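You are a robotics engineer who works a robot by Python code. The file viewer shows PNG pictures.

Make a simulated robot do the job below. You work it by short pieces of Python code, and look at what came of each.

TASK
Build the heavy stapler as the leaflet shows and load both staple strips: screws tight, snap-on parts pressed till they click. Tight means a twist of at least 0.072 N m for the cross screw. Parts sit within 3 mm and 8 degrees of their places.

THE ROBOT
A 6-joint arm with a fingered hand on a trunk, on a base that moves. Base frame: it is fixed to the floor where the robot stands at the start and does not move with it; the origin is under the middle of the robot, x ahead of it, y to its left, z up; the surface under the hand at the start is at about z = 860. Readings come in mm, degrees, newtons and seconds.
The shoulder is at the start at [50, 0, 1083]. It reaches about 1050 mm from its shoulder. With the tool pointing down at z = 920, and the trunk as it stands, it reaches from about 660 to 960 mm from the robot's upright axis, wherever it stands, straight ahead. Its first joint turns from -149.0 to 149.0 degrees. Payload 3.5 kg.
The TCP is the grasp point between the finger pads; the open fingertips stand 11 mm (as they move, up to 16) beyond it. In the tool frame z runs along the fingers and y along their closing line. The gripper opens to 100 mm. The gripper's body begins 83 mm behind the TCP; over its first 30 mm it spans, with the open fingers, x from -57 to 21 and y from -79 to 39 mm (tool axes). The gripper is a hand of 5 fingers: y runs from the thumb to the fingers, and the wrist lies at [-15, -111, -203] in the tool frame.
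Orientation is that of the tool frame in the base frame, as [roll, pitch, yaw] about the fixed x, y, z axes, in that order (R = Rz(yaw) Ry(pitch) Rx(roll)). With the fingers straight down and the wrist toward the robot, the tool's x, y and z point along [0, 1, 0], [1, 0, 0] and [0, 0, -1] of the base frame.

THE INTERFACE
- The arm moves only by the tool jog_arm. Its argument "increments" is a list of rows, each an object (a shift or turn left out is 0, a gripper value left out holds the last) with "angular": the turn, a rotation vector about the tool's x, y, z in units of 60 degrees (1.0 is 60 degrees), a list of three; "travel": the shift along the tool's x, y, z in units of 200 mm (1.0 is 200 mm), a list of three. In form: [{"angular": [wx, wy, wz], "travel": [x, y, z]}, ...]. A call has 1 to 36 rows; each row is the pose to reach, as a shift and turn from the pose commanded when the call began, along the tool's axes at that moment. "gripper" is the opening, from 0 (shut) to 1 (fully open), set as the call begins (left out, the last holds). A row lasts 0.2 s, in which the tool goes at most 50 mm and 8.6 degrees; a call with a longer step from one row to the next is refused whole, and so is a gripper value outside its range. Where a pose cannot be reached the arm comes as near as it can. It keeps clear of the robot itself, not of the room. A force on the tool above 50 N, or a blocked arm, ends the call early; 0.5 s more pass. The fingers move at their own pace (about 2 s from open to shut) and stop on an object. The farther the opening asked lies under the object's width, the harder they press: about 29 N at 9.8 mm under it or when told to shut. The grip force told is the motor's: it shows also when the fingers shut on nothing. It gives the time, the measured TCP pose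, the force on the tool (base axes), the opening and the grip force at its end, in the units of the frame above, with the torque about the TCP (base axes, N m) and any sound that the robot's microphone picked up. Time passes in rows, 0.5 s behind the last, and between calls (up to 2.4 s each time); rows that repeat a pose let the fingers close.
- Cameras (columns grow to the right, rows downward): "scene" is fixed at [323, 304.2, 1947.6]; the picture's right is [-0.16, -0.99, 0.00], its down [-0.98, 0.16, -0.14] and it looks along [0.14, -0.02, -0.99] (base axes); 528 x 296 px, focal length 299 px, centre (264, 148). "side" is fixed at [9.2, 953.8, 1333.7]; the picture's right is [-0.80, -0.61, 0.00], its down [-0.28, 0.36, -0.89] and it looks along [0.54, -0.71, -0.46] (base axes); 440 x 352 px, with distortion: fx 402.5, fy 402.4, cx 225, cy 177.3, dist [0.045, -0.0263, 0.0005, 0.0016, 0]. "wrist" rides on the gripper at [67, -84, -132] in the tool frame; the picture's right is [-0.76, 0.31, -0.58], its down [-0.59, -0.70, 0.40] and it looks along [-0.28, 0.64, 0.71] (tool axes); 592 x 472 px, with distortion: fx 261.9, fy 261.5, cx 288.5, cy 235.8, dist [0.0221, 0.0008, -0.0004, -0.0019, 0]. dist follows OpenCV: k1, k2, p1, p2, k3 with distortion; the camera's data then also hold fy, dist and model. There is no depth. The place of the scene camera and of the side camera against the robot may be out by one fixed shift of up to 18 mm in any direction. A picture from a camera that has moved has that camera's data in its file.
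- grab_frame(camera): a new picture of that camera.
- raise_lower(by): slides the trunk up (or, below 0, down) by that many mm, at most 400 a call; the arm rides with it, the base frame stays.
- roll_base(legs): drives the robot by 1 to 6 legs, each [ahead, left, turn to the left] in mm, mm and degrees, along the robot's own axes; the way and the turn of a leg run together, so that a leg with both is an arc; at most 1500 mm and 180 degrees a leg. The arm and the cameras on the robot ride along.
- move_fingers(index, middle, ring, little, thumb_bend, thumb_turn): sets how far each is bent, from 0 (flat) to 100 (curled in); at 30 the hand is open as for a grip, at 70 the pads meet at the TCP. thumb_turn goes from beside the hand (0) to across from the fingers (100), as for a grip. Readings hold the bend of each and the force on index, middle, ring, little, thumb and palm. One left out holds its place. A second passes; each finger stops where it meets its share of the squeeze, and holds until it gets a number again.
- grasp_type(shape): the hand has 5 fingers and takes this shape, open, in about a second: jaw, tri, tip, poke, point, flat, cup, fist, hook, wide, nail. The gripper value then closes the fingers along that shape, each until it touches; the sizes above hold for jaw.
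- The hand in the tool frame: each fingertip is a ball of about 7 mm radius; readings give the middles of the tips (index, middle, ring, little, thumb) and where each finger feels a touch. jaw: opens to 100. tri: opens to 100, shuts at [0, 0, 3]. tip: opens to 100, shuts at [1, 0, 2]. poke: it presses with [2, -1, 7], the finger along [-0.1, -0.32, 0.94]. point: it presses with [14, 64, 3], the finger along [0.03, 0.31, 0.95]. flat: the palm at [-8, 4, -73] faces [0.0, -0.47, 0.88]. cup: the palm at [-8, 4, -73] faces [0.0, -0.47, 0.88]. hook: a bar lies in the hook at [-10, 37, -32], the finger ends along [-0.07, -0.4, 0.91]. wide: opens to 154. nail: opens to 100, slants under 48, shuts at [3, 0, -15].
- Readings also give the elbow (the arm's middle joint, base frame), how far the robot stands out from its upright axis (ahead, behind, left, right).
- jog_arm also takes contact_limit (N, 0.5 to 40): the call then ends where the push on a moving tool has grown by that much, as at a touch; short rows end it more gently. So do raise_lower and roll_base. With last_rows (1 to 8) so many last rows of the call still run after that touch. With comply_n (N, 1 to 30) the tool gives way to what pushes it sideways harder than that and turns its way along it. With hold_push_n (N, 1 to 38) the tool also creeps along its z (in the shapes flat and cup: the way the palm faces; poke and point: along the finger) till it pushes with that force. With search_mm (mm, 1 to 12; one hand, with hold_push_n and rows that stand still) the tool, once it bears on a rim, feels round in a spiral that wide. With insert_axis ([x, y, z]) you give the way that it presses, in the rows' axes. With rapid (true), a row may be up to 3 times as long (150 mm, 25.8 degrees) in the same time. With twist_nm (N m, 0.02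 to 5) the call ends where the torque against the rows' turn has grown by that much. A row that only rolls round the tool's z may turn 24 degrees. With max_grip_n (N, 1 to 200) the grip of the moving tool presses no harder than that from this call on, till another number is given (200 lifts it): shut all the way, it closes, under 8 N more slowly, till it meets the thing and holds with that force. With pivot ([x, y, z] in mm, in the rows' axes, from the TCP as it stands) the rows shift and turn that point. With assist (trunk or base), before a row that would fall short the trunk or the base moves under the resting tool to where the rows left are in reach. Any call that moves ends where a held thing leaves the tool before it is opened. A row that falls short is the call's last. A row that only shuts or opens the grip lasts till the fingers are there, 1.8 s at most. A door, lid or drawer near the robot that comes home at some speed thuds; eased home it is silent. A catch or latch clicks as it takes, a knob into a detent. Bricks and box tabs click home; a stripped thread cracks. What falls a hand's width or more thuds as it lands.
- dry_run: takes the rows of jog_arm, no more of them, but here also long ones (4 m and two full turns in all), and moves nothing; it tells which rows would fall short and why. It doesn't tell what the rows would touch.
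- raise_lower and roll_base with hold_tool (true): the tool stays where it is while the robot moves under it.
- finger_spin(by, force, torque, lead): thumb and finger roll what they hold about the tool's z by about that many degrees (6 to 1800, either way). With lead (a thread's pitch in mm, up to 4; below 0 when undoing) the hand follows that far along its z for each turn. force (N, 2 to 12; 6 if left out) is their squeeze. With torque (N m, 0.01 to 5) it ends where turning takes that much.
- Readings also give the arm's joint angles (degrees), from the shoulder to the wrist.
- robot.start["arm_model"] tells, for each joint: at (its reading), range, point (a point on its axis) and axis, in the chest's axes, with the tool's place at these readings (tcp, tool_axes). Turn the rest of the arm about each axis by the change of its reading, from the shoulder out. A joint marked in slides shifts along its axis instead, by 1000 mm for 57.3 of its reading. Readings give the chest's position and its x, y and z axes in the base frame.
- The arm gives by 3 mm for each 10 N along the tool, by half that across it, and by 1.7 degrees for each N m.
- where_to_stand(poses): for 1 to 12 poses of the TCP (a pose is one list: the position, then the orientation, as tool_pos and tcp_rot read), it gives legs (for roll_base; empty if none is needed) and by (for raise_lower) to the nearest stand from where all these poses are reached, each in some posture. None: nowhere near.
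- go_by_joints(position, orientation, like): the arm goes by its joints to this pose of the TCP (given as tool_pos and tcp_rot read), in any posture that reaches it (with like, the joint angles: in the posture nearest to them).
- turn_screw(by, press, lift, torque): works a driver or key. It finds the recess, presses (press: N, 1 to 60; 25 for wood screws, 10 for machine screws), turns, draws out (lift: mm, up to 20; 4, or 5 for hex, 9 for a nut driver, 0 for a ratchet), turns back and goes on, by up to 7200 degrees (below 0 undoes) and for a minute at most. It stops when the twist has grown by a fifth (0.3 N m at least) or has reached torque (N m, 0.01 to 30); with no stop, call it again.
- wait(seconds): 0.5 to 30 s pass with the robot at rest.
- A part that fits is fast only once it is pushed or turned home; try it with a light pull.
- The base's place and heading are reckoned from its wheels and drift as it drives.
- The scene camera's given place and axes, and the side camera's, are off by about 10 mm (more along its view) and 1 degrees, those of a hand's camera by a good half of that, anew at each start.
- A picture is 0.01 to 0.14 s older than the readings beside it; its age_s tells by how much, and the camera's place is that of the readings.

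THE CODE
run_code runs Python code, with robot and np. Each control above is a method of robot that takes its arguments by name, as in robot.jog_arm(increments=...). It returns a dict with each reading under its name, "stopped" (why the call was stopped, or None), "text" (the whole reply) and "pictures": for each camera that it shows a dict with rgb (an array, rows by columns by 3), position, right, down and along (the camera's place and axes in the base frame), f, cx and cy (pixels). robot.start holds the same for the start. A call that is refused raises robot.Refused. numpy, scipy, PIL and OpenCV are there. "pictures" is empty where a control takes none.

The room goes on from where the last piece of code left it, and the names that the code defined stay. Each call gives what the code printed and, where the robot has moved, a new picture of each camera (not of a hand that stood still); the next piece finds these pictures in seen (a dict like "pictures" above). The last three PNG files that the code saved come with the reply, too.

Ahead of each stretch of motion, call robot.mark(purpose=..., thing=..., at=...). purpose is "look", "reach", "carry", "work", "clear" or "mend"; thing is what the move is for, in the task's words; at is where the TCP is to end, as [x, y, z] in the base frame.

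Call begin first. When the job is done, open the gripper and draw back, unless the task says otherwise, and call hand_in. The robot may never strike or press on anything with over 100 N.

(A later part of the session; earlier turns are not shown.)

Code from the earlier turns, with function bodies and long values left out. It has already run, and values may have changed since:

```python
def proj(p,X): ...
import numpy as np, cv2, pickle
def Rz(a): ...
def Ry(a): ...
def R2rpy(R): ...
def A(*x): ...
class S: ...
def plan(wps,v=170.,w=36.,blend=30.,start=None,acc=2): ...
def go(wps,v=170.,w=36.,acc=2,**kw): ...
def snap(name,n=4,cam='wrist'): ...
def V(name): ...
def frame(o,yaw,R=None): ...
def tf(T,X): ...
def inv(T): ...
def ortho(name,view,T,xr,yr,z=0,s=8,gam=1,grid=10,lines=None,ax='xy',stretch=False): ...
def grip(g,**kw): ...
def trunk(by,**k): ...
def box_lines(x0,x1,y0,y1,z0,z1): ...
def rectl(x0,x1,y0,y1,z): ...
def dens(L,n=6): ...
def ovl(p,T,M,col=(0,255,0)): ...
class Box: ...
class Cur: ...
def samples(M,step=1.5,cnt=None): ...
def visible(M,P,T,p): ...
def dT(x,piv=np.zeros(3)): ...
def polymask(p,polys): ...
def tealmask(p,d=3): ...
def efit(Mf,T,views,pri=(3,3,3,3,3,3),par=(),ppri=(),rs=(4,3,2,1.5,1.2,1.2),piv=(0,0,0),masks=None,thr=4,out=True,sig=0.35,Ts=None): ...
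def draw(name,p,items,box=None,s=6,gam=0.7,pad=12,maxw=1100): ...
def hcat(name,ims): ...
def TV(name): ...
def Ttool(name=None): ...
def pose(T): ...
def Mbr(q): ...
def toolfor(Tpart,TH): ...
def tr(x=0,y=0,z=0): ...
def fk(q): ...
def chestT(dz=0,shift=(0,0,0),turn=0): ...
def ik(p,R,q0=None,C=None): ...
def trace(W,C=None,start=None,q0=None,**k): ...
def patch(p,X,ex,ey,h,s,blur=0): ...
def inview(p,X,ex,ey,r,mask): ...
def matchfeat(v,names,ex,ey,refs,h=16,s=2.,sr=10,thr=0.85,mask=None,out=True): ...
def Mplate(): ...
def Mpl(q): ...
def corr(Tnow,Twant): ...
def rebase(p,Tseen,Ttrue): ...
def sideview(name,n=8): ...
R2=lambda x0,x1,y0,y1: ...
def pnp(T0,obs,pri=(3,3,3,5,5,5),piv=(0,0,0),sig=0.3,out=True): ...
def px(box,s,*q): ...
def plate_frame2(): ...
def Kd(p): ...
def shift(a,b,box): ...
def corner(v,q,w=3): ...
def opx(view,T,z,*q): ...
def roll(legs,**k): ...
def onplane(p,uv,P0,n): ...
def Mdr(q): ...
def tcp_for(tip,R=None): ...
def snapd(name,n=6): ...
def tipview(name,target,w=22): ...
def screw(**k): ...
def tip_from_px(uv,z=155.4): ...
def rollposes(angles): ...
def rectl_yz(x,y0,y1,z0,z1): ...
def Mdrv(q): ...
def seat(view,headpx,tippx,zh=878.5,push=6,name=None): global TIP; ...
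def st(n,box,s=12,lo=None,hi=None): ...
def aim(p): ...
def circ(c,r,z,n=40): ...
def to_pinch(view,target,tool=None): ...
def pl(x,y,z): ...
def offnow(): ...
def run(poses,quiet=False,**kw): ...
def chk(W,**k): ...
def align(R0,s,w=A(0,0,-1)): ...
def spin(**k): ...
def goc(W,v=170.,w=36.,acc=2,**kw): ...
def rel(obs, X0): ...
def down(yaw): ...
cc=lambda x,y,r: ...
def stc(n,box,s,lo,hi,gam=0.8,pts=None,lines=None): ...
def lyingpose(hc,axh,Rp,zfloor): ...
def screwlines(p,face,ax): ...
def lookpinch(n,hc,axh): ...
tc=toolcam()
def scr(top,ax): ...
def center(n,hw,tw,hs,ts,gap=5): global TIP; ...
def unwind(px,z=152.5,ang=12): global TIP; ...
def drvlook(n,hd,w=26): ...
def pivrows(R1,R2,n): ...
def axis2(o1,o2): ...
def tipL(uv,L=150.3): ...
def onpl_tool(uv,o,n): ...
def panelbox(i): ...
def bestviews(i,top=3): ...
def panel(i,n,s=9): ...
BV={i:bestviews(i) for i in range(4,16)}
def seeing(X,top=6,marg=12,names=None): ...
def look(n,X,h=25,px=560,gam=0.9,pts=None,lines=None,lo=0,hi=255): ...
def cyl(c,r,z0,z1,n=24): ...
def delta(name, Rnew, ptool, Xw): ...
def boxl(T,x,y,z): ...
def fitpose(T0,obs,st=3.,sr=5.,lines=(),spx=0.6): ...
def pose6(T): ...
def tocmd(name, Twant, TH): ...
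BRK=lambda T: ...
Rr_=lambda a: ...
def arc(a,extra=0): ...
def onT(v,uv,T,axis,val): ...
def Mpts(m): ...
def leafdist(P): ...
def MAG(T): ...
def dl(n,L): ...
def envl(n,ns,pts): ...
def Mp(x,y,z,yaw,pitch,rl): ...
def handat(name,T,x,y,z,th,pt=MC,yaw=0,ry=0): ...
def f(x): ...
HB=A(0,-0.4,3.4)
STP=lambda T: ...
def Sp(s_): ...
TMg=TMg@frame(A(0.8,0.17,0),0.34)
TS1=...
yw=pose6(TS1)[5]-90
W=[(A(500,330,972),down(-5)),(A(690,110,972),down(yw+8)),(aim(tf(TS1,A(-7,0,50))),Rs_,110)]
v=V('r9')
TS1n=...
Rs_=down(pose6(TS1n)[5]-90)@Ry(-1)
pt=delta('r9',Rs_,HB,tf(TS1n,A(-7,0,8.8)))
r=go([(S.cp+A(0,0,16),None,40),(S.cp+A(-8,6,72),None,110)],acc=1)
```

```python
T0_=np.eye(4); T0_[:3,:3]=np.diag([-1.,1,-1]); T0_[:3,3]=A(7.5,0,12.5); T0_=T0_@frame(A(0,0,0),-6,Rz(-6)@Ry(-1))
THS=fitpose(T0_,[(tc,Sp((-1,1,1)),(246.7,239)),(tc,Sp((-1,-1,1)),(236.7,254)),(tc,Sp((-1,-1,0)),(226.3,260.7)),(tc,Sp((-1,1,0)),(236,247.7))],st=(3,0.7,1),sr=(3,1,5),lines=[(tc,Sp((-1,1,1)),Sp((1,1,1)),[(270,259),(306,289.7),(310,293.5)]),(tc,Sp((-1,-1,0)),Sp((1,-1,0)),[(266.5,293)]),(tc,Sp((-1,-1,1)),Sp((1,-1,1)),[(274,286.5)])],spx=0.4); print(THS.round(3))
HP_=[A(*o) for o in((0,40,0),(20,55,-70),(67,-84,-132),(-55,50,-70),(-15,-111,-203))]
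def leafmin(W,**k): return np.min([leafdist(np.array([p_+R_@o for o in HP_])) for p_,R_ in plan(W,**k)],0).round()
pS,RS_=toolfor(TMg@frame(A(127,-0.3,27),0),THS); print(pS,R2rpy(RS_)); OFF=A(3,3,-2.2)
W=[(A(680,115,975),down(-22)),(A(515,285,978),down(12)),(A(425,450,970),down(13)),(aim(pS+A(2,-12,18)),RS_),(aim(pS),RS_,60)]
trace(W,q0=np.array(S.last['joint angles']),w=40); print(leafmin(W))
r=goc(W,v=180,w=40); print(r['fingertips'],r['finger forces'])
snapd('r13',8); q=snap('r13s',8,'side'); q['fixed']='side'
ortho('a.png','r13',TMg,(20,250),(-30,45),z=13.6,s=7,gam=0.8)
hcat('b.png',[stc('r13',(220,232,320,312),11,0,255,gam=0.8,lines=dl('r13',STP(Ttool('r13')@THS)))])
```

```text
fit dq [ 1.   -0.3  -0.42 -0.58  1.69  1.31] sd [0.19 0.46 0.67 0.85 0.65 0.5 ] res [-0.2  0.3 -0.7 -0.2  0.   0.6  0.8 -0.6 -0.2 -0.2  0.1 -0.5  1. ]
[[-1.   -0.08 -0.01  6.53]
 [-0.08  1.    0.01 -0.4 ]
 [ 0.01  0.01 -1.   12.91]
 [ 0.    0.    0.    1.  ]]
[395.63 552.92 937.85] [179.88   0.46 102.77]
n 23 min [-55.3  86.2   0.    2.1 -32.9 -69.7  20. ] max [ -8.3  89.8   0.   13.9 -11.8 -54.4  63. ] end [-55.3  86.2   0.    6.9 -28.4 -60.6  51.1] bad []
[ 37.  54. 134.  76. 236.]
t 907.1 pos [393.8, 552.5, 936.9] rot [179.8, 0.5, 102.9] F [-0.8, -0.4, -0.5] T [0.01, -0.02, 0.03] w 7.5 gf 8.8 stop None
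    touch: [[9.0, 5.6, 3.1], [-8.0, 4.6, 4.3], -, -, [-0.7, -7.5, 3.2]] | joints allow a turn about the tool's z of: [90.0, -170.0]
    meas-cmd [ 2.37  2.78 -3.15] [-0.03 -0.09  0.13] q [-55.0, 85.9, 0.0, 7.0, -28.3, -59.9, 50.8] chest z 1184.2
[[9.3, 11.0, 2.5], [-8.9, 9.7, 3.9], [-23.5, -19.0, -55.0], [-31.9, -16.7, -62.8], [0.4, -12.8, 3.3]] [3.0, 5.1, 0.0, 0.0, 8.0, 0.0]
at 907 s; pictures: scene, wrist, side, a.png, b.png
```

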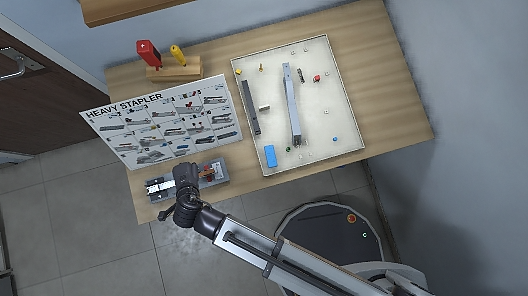

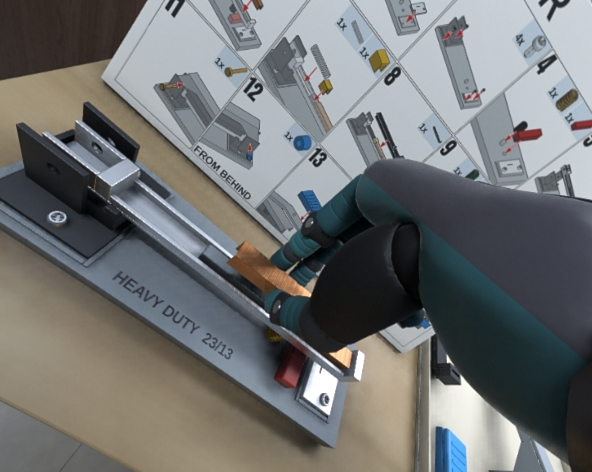

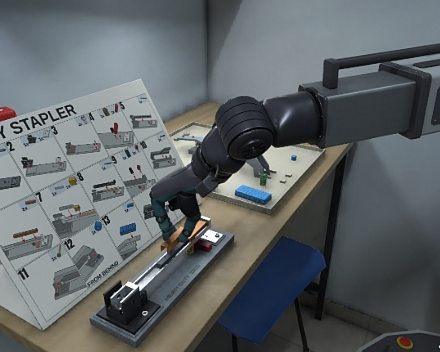

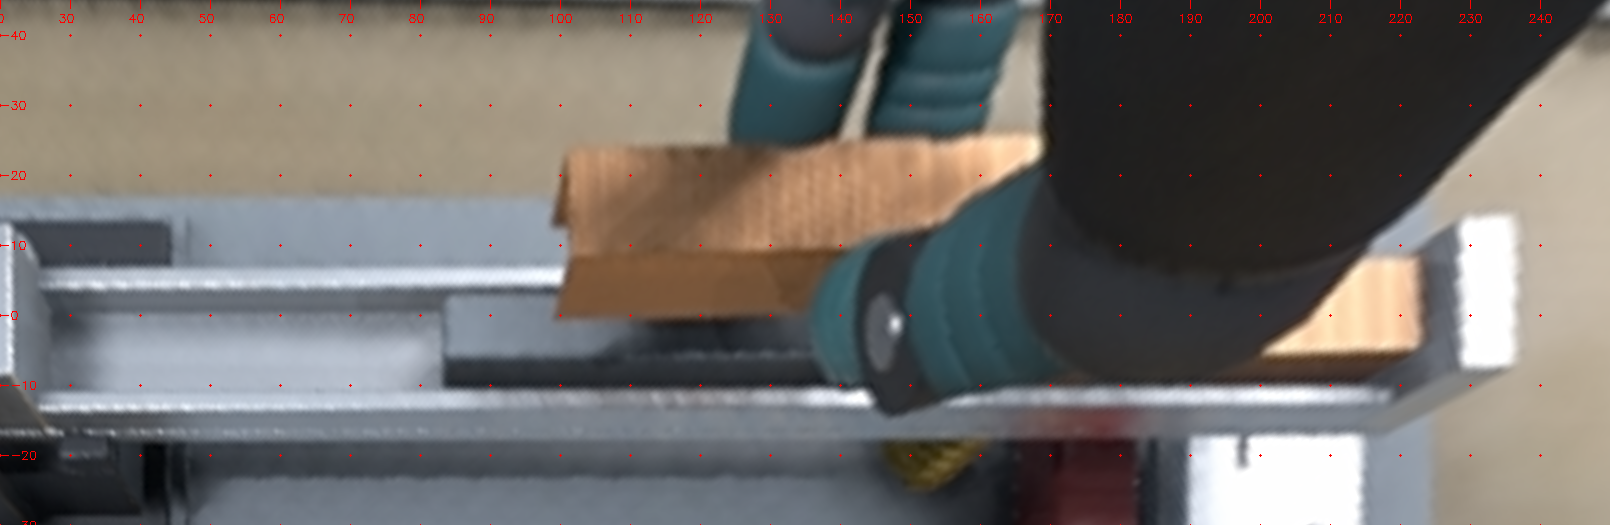

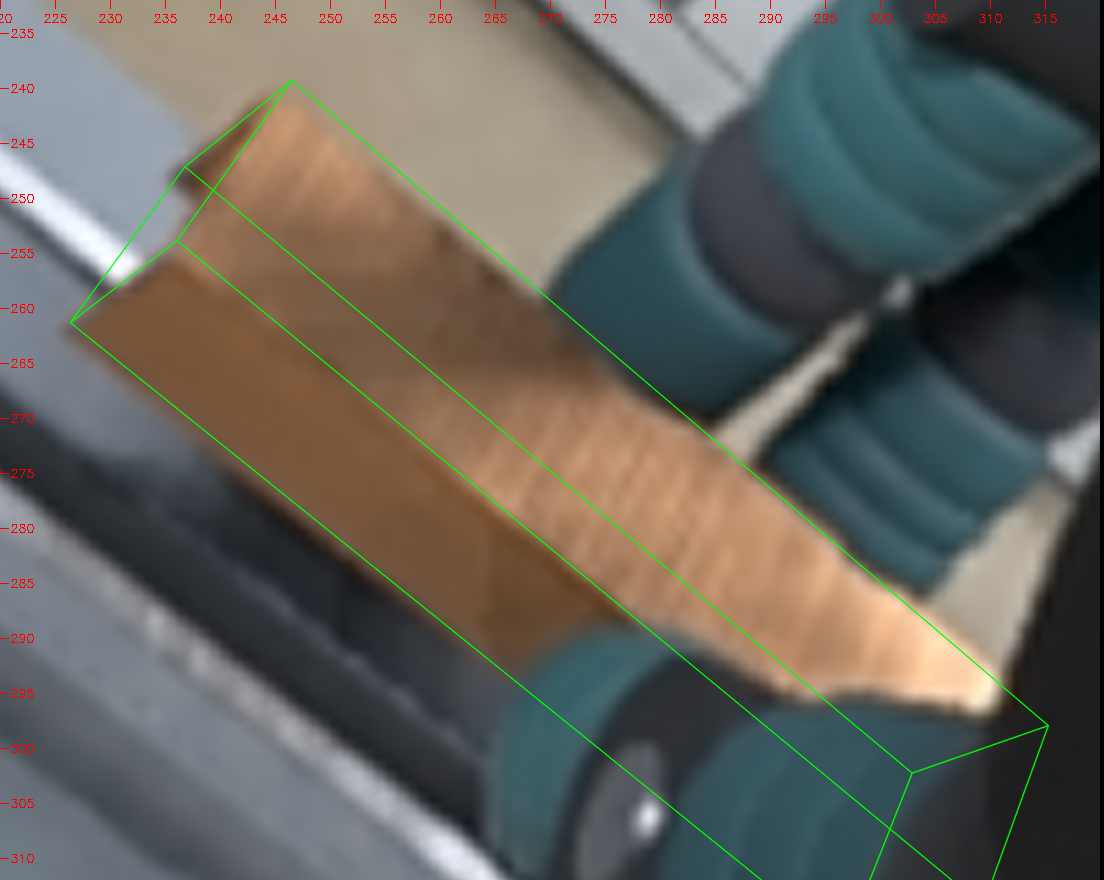

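```python
import inspect
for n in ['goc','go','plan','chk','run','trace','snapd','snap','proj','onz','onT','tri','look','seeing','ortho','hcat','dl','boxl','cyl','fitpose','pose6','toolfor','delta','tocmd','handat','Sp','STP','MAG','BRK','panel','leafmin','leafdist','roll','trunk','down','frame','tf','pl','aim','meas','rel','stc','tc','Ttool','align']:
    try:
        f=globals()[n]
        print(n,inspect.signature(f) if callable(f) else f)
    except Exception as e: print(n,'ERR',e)
print(THS); print(TMg); print(S.cp,S.cR)
```

```text
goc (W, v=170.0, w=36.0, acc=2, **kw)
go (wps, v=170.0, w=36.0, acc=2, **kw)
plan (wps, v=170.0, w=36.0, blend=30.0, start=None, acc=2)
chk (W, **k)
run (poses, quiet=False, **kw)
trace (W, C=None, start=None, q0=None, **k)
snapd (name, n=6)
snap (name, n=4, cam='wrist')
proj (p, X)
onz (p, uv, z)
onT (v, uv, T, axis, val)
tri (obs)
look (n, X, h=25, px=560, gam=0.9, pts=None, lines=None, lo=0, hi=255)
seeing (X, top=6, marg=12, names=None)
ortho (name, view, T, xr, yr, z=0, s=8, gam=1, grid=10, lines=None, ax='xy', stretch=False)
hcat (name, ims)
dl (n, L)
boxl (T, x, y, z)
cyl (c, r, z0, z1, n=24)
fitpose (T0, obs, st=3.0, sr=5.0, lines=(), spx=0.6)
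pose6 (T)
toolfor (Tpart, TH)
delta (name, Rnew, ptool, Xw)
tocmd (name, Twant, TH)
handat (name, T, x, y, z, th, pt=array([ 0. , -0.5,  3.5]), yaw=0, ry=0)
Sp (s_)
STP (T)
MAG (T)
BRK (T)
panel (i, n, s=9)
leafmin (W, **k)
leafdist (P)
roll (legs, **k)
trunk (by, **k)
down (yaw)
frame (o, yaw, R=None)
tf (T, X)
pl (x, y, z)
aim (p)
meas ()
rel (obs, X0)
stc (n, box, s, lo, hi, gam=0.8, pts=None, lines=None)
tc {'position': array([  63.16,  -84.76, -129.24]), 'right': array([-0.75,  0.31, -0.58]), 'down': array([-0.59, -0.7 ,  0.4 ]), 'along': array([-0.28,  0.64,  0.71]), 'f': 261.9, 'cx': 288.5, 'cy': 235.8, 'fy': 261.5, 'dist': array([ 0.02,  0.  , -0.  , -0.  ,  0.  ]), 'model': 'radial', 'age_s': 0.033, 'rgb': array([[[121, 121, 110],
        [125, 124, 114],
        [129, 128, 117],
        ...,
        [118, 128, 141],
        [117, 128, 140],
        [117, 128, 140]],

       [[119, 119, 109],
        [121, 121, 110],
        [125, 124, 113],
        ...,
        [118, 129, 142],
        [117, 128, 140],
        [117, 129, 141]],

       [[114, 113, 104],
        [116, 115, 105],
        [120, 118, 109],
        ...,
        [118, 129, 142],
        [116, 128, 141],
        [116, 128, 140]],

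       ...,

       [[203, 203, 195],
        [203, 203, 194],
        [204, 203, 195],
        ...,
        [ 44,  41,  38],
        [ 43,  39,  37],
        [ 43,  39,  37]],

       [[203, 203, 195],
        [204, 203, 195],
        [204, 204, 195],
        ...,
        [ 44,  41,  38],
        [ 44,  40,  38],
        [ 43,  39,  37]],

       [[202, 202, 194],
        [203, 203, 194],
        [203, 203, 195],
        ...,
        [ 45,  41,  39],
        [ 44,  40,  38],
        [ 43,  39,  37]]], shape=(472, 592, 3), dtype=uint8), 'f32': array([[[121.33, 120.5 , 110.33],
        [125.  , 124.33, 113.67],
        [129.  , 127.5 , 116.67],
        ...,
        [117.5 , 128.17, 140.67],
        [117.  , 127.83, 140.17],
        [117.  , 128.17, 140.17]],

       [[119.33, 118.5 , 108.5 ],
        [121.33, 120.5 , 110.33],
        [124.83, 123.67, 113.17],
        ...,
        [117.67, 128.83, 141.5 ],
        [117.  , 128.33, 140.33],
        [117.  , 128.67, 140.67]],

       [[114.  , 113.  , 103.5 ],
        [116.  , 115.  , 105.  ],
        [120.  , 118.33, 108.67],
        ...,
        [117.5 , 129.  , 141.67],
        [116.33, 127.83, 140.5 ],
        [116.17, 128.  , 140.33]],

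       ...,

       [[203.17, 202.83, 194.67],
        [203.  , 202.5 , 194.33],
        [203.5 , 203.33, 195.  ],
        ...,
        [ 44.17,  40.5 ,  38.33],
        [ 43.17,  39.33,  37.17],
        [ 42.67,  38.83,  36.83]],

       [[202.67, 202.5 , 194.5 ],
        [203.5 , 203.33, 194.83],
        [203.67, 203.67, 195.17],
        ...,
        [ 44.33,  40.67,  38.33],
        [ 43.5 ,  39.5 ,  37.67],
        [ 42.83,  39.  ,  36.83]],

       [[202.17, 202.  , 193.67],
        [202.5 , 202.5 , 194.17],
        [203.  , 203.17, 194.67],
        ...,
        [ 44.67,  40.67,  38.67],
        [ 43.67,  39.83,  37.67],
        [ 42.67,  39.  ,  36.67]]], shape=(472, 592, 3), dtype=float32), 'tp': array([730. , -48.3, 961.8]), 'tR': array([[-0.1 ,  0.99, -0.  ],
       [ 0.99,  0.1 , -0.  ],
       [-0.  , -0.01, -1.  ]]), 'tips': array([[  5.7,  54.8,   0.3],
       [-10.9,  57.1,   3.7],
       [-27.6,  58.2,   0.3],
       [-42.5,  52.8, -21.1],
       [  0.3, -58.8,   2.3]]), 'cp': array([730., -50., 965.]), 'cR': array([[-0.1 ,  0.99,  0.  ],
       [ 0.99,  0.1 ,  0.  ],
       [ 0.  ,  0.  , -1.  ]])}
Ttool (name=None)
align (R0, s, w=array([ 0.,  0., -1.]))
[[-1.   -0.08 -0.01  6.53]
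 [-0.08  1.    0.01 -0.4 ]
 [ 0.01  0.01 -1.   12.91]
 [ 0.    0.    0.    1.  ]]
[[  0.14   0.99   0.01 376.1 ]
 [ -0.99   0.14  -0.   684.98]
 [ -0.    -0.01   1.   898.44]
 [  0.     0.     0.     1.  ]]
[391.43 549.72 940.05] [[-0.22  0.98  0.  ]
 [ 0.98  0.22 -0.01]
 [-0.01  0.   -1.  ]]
at 907 s; pictures: none, as the robot has not moved
```

```python
Tt=Ttool('r13')
print(pose6(Tt), Sp((1,1,1)), Sp((-1,-1,0)))
obs=[('r13',Sp((-1,1,1)),(245.5,240)),('r13',Sp((-1,-1,1)),(235.7,255)),('r13',Sp((-1,-1,0)),(225.3,262)),('r13',Sp((-1,1,0)),(235,248.3))]
T0=Tt@THS
print(inspect.getdoc(fitpose))
for o in obs: print(proj(V['r13'],tf(T0,o[1])),o[2])
im=look('r13',tf(T0,(0,0,6)),h=70,px=900,lines=STP(T0))
im.save('a.png') if hasattr(im,'save') else print(type(im))
```

```text
[395.13 552.6  937.07 179.74   0.46 102.9 ] (30.05, 6.4, 13.0) (-30.05, -6.4, 0.0)
None
Traceback (most recent call last):
  File "code348", line 6, in <module>
    for o in obs: print(proj(V['r13'],tf(T0,o[1])),o[2])
                             ~^^^^^^^
TypeError: 'function' object is not subscriptable
at 907 s; pictures: none, as the robot has not moved
```

```python
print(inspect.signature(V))
for o in obs: print(proj(V('r13'),tf(T0,o[1])),o[2])
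im=look('r13',tf(T0,(0,0,6)),h=70,px=900,lines=STP(T0))
print(type(im))
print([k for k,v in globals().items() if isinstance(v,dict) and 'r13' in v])
```

```text
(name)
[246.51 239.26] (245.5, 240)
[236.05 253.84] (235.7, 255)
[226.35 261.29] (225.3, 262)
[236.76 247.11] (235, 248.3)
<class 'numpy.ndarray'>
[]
at 907 s; pictures: none, as the robot has not moved
```

```python
ln=[('r13',Sp((-1,1,1)),Sp((1,1,1)),uv) for uv in [(269,259.3),(306,288.5),(310,292.3)]]+[('r13',Sp((-1,-1,0)),Sp((1,-1,0)),(266,293.5)),('r13',Sp((-1,-1,1)),Sp((1,-1,1)),(276,288.5))]
try:
    res=fitpose(T0,obs,st=1.0,sr=3.0,lines=ln)
    print(res)
except Exception as e:
    print('ERR',e)
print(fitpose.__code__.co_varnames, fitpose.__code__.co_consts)
```

```text
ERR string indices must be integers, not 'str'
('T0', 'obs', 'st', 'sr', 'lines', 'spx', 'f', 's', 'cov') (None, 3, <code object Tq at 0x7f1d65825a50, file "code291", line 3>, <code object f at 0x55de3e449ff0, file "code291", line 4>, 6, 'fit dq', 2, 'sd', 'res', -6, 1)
at 907 s; pictures: none, as the robot has not moved
```

```python
from scipy.optimize import least_squares
from scipy.spatial.transform import Rotation as Rot
def fit2(T0,obs,lines=(),st=2.0,sr=4.0,spx=0.6,verbose=True):
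    # obs: (view,Xmodel,uv); lines: (view,A,B,uv); st, sr may be 3-vectors (model axes)
    st=np.ones(3)*st; sr=np.ones(3)*sr
    def Tq(q):
        D=np.eye(4); D[:3,:3]=Rot.from_rotvec(np.radians(q[3:])).as_matrix(); D[:3,3]=q[:3]
        return T0@D
    VV={n:V(n) for n in set([o[0] for o in obs]+[l[0] for l in lines])}
    def f(q):
        T=Tq(q); r=[]
        for n,X,uv in obs: r+=list((proj(VV[n],tf(T,np.array(X,float)))-np.array(uv))/spx)
        for n,a,b,uv in lines:
            a=np.array(a,float);b=np.array(b,float)
            P=np.array([proj(VV[n],tf(T,a+(b-a)*t)) for t in np.linspace(0,1,9)])
            d=np.linalg.norm(P-np.array(uv),axis=1); i=min(max(int(d.argmin()),0),7)
            if i>0 and d[i-1]<d[i+1]: i-=1
            e=P[i+1]-P[i]; e/=np.linalg.norm(e); w=np.array(uv)-P[i]
            r.append((e[0]*w[1]-e[1]*w[0])/spx)
        return np.r_[r,q[:3]/st,q[3:]/sr]
    s=least_squares(f,np.zeros(6))
    cov=np.linalg.inv(s.jac.T@s.jac)
    if verbose: print('dq',s.x.round(2),'sd',np.sqrt(np.diag(cov)).round(2),'res',(s.fun[:-6]*spx).round(1))
    return Tq(s.x)
T1=fit2(T0,obs,ln,st=1.0,sr=3.0)
print(pose6(inv(TMg)@T0),pose6(inv(TMg)@T1))
from PIL import Image
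a=look('r13',tf(T1,(-10,0,6)),h=45,px=800,lines=STP(T1)); b=look('r13',tf(T1,(-10,0,6)),h=45,px=800)
hcat('a.png',[a,b])
```

```text
dq [-0.25 -0.22  0.05  0.08  0.3   1.83] sd [0.31 0.56 0.78 1.19 1.11 0.8 ] res [-0.2  0.  -0.5  0.2  0.1  0.5  0.5 -0.5  0.  -0.7 -0.2  0.   1.1]
[127.26  -0.82  26.21   0.13   0.     0.13] [127.01  -1.04  26.26   0.22   0.3    1.97]
at 907 s; pictures: a.png
```

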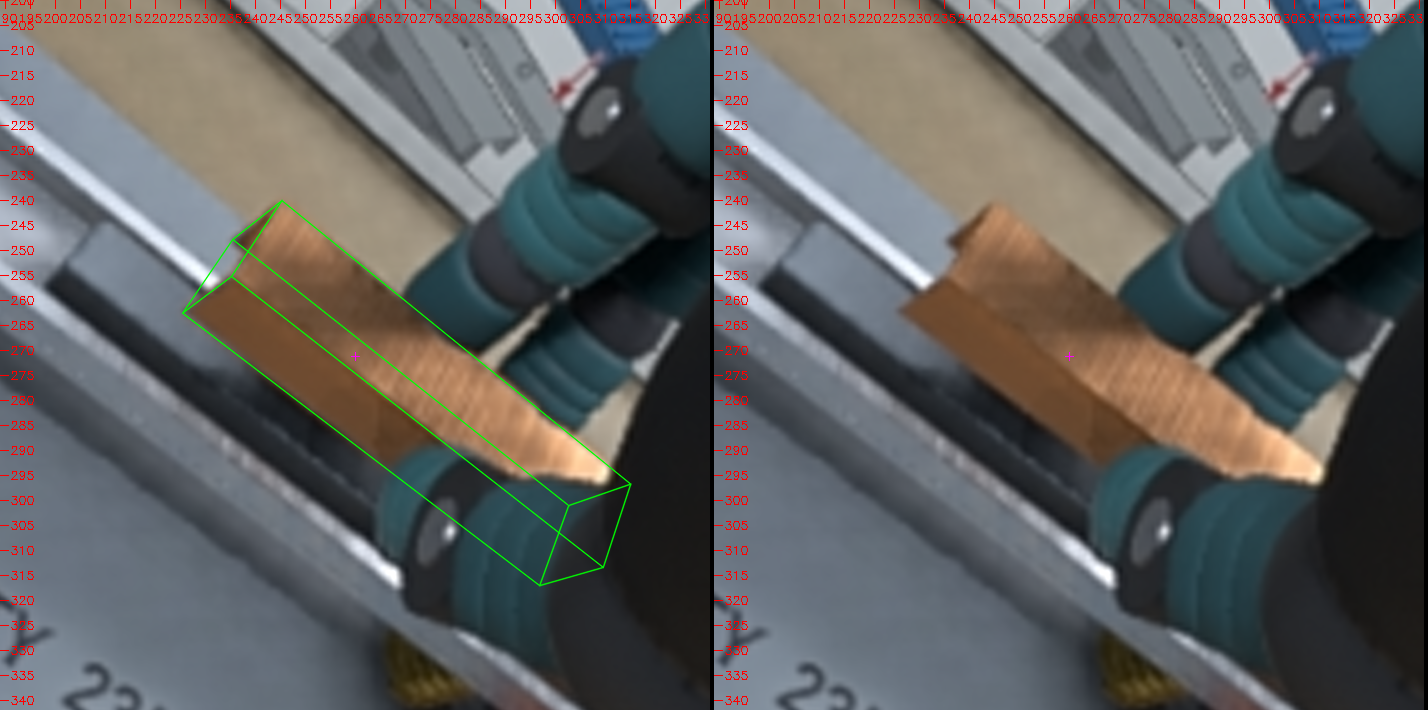

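```python
THS=inv(Tt)@T1
def Tm4(x=0,y=0,z=0,yaw=0,pitch=0,roll=0):
    T=np.eye(4); T[:3,:3]=Rot.from_euler('xyz',[roll,pitch,yaw],degrees=True).as_matrix(); T[:3,3]=(x,y,z); return T
Tw=TMg@Tm4(126.5,-1.2,15.8,yaw=0.45)
p,R=tocmd('r13',Tw,THS)
print(p,S.cp,pose6(np.block([[R,p[:,None]],[np.zeros((1,3)),np.ones((1,1))]])))
robot.mark(purpose='carry',thing='second staple strip',at=[float(x) for x in p-np.array([0,0,10])])
r=goc([(p,R)],v=40,w=10)
print(r['stopped'],r['tool_pos'] if 'tool_pos' in r else r.keys())
snapd('r14')
T2=Ttool('r14')@THS
print(pose6(inv(TMg)@T2))
a=ortho('o.png','r14',TMg,(70,175),(-25,25),z=13.6,s=10)
b=look('r14',tf(T2,(-10,0,6)),h=45,px=700,lines=STP(T2))
hcat('a.png',[b])
```

```text
[390.99 550.26 929.62] [391.43 549.72 940.05] [ 390.99  550.26  929.62 -179.88    0.76  101.26]
t 908.4 pos [393.8, 553.7, 928.0] rot [-179.9, 0.5, 101.6] F [1.1, -0.5, -0.3] T [0.01, -0.01, -0.02] w 6.5 gf 9.4 stop None
    touch: [[9.1, 5.3, 2.9], [-7.8, 4.9, 4.7], -, -, [-0.5, -7.3, 3.0]] | joints allow a turn about the tool's z of: [90.0, -170.0]
    meas-cmd [ 2.81  3.44 -1.62] [0.26 0.03 0.34] q [-55.2, 85.1, 0.0, 7.2, -28.8, -60.1, 52.6] chest z 1184.2
None [393.8, 553.7, 928.0]
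[125.7   -1.11  17.16  -0.17   0.29   0.63]
at 908 s; pictures: scene, wrist, side, o.png, a.png
```

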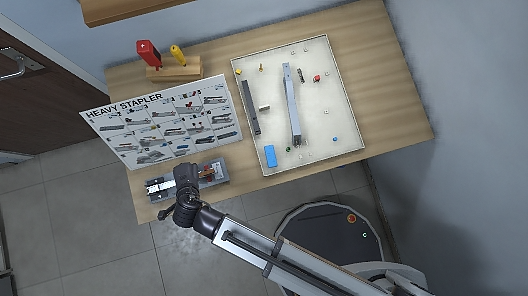

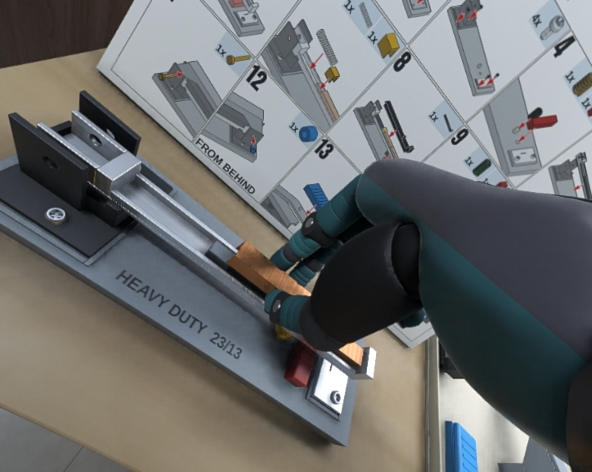

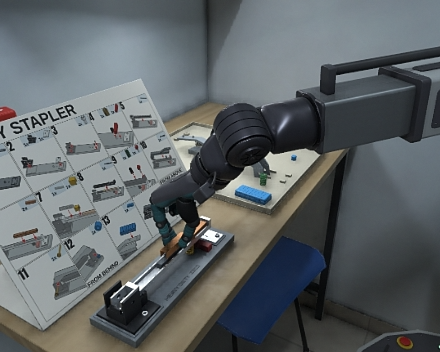

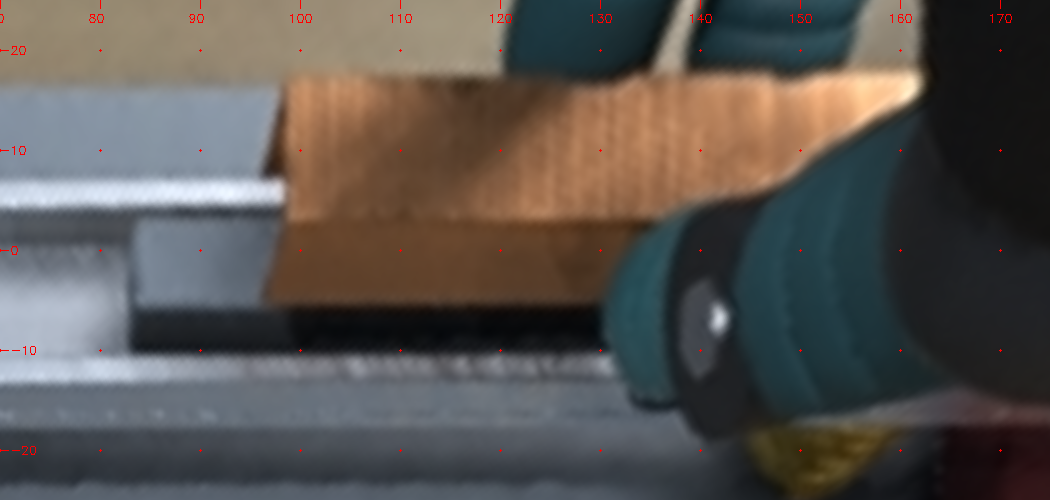

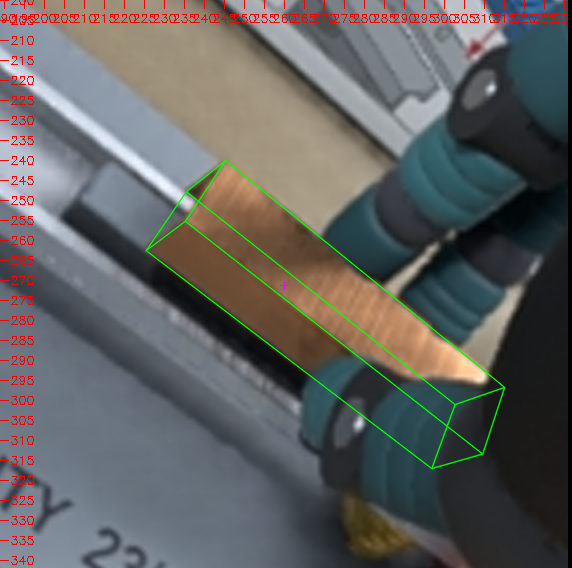

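```python
p0=S.cp.copy(); R0=S.cR.copy()
r=run([(p0+np.array([0,0,-1.2*i]),R0) for i in range(1,12)],contact_limit=1.6)
snapd('r15')
T2=Ttool('r15')@THS
print(pose6(inv(TMg)@T2))
a=ortho('o.png','r15',TMg,(70,240),(-25,25),z=13.6,s=7)
b=look('r15',tf(T2,(-10,0,6)),h=45,px=700,lines=STP(T2))
hcat('a.png',[b])
```

```text
t 911.0 pos [393.8, 552.8, 919.0] rot [-180.0, 0.5, 101.6] F [0.8, 0.3, -0.3] T [-0.02, -0.05, -0.03] w 7.5 gf 9.3 stop stopped in row 10: the force on the tool changed by as much as was asked; the commanded pose now lies on the row's line, as far along as the tool got
    touch: [[8.6, 6.0, 2.8], [-8.1, 5.0, 4.2], -, -, [-0.2, -6.9, 3.5]] | joints allow a turn about the tool's z of: [100.0, -170.0] | stopped in row 10: the force on the tool changed by as much as was asked; the commanded pose now lies on the row's line, as far along as the tool got
    meas-cmd [ 3.   3.  -2.2] [ 0.28 -0.07  0.34] q [-55.2, 84.2, 0.0, 7.3, -29.1, -59.4, 53.1] chest z 1184.2
[126.67  -1.17   8.22  -0.1    0.25   0.66]
at 911 s; pictures: scene, wrist, side, o.png, a.png
```

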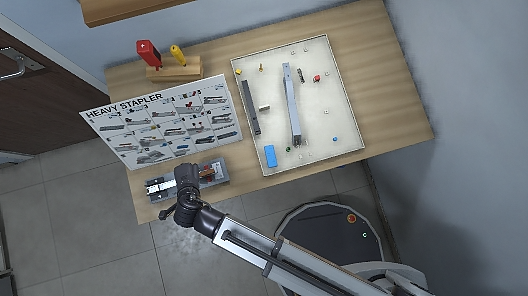

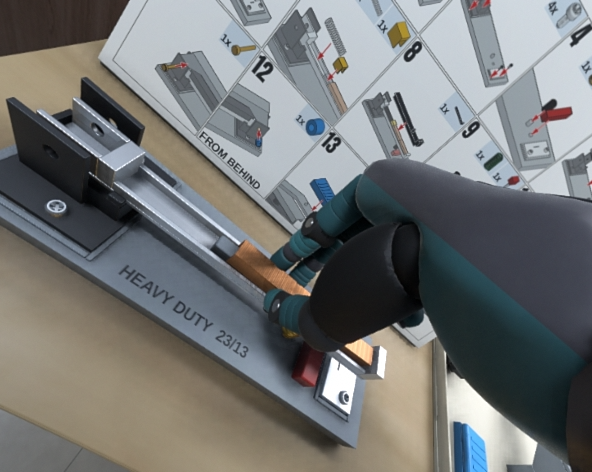

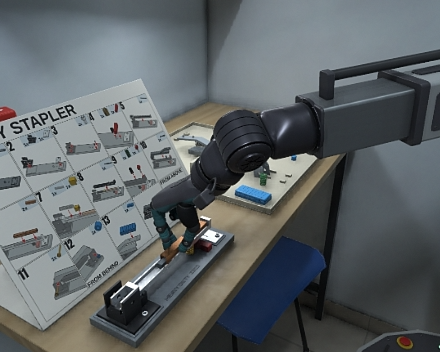

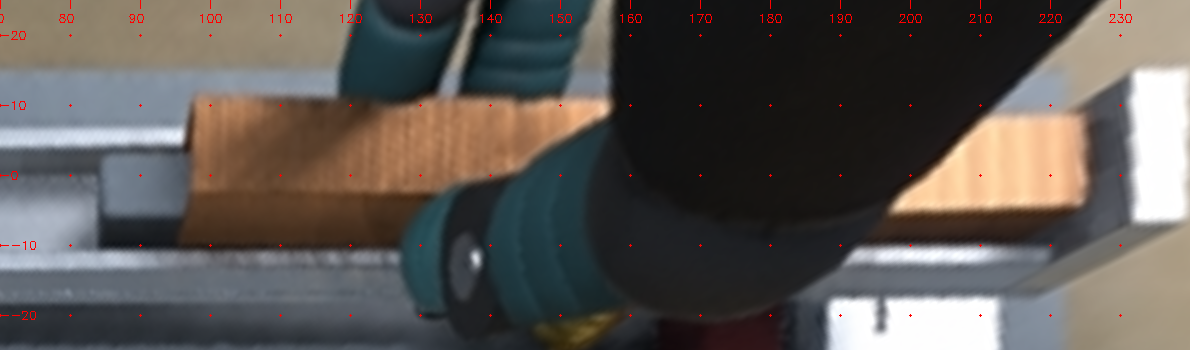

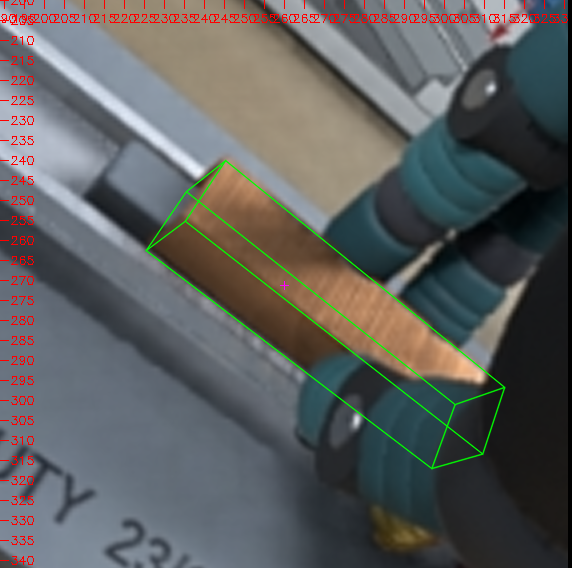

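```python
p0=S.cp.copy(); R0=S.cR.copy()
xm=(TMg@Tm4(yaw=0.45))[:3,0]
robot.mark(purpose='carry',thing='second staple strip',at=[float(x) for x in p0+xm*5.5+OFF])
r=run([(p0+np.array([0,0,1.0])+xm*d,R0) for d in (0.5,2,3.5,4.8,5.6)],contact_limit=2.0)
snapd('r16')
T2=Ttool('r16')@THS
print(pose6(inv(TMg)@T2))
a=ortho('o.png','r16',TMg,(70,240),(-25,25),z=13.6,s=7)
a=ortho('o2.png','r16',TMg,(-25,60),(-30,30),z=19.9,s=9)
a=ortho('o3.png','r15',TMg,(-25,60),(-30,30),z=19.9,s=9)
```

```text
t 912.3 pos [395.2, 548.4, 918.6] rot [-180.0, 0.5, 101.6] F [0.6, 0.6, 1.2] T [0.04, -0.05, 0.01] w 6.5 gf 8.8 stop None
    touch: [[9.0, 4.8, 1.4], [-9.5, 6.2, 6.1], -, -, [-1.0, -8.4, 2.6]] | joints allow a turn about the tool's z of: [100.0, -170.0]
    meas-cmd [ 3.57  4.14 -3.58] [ 0.28 -0.07  0.34] q [-54.9, 84.2, 0.0, 7.1, -28.9, -59.2, 52.8] chest z 1184.2
[130.88  -0.46   8.2   -0.11   0.34   0.72]
at 912 s; pictures: scene, wrist, side, o.png, o2.png, o3.png
```

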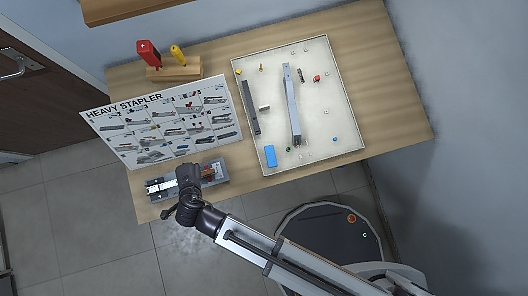

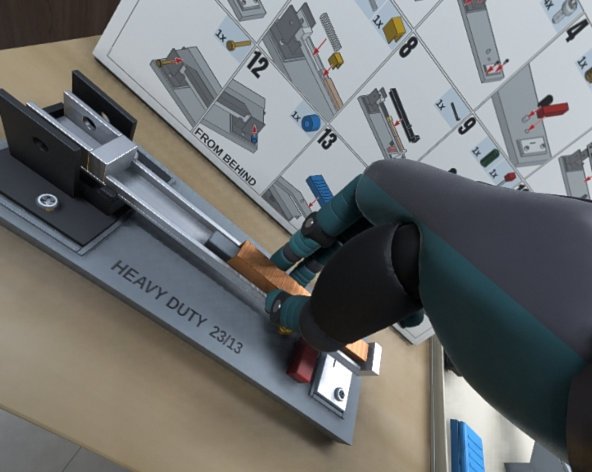

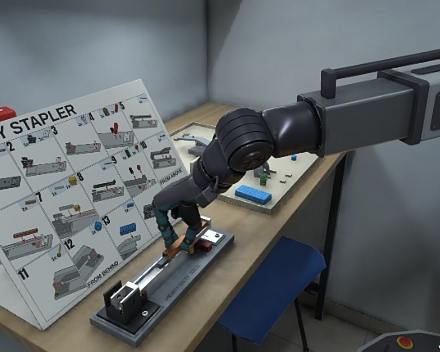

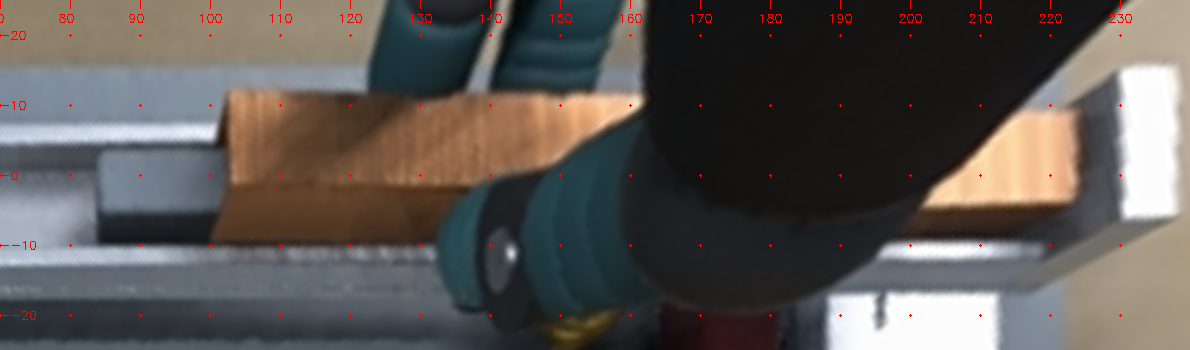

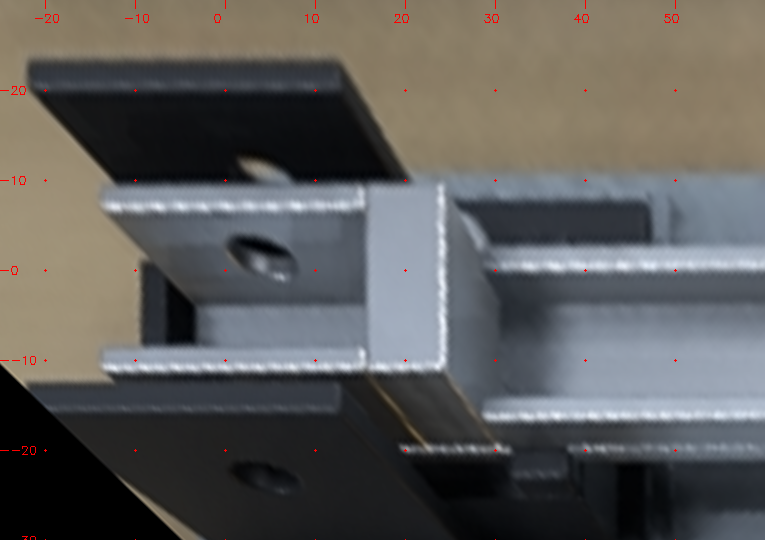

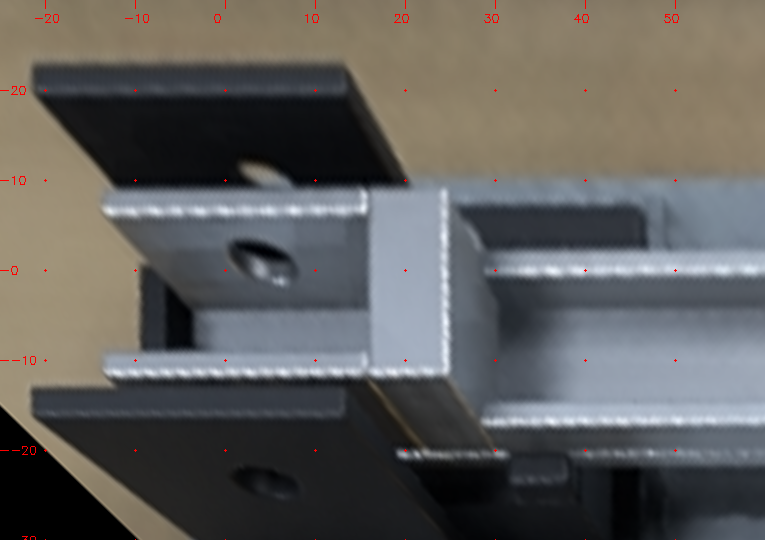

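```python
p0=S.cp.copy(); R0=S.cR.copy()
r=run([(p0+xm*d,R0) for d in (0.7,1.3)],contact_limit=2.0)
snapd('r17')
T2=Ttool('r17')@THS
print(pose6(inv(TMg)@T2))
a=ortho('o.png','r17',TMg,(70,240),(-25,25),z=13.6,s=7)
a=ortho('o2.png','r17',TMg,(-25,60),(-30,30),z=19.9,s=9)
```

```text
t 913.1 pos [395.7, 545.5, 919.2] rot [-180.0, 0.5, 101.6] F [0.7, 0.1, -0.1] T [0.03, 0.02, -0.01] w 6.5 gf 9.0 stop None
    touch: [[9.1, 5.8, 1.9], [-9.0, 4.6, 4.8], -, -, [-1.6, -8.1, 3.9]] | joints allow a turn about the tool's z of: [100.0, -170.0]
    meas-cmd [ 3.88  2.52 -2.97] [ 0.28 -0.07  0.34] q [-54.8, 84.3, 0.0, 7.0, -28.8, -59.2, 52.6] chest z 1184.2
[134.05  -0.5    8.71  -0.08   0.27   0.68]
at 913 s; pictures: scene, wrist, side, o.png, o2.png
```

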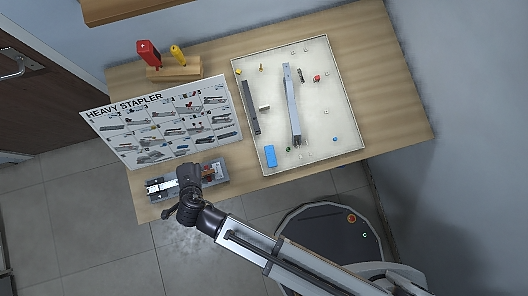

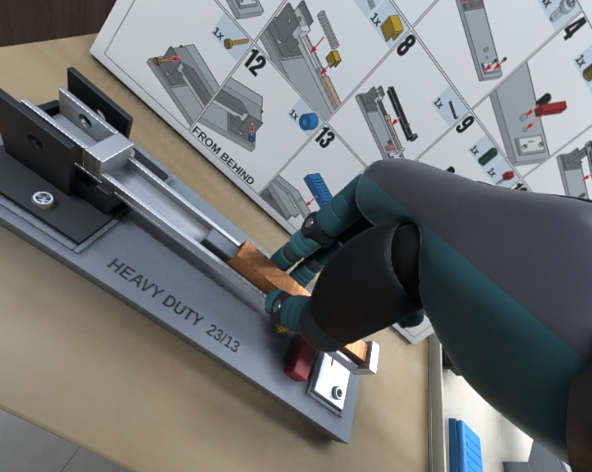

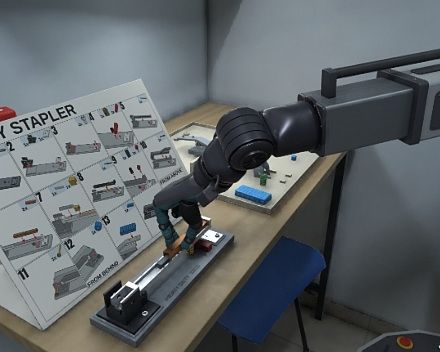

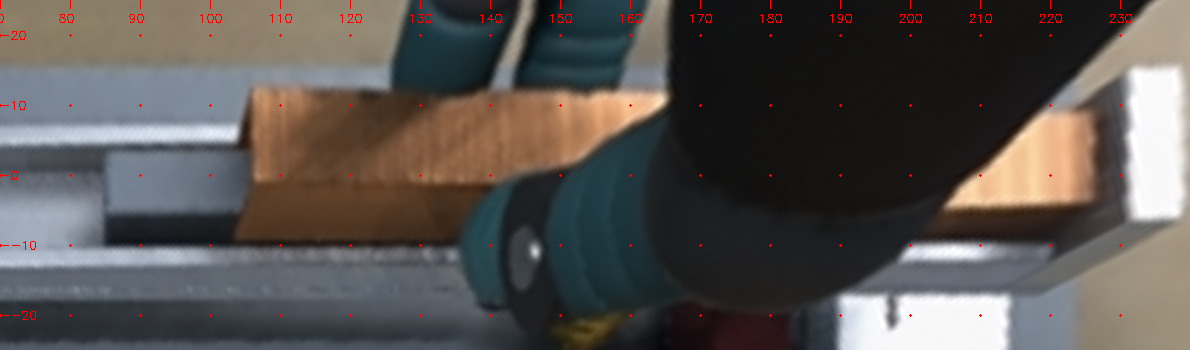

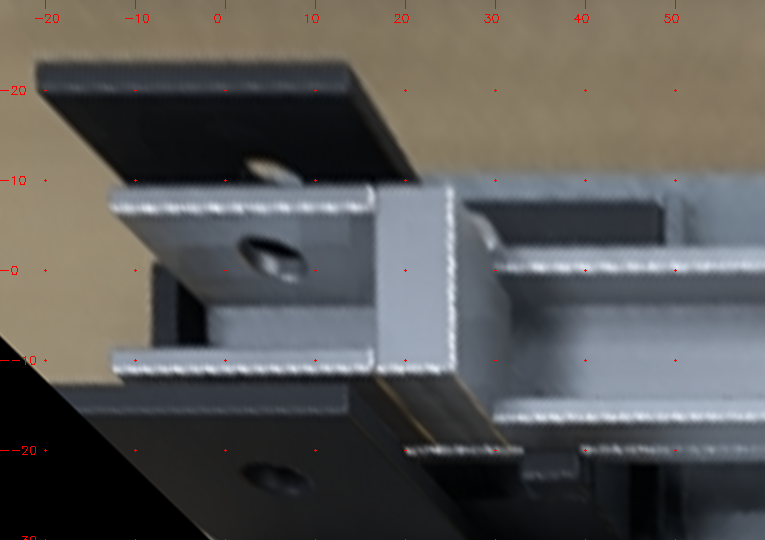

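```python
hcat('a.png',[panel(i,BV[i][0][1]) for i in (6,7)])
hcat('b.png',[panel(i,BV[i][0][1]) for i in (8,9)])
print(seeing(np.array([768,330,875.]),top=10))
```

```text
[(224, 'b2', [0.8, 0.06, -0.6]), (224, 'b3', [0.8, 0.06, -0.6]), (224, 'b4', [0.8, 0.18, -0.57]), (224, 'b5', [0.8, 0.18, -0.57]), (251, 'b1', [0.71, 0.05, -0.7]), (276, 'e1', [0.25, 0.28, -0.93]), (289, 'b6', [0.64, 0.15, -0.76]), (314, 'g0', [0.35, 0.18, -0.92]), (321, 't2', [0.62, 0.45, -0.64]), (326, 'g11', [0.93, -0.01, -0.37])]
at 913 s; pictures: a.png, b.png
```

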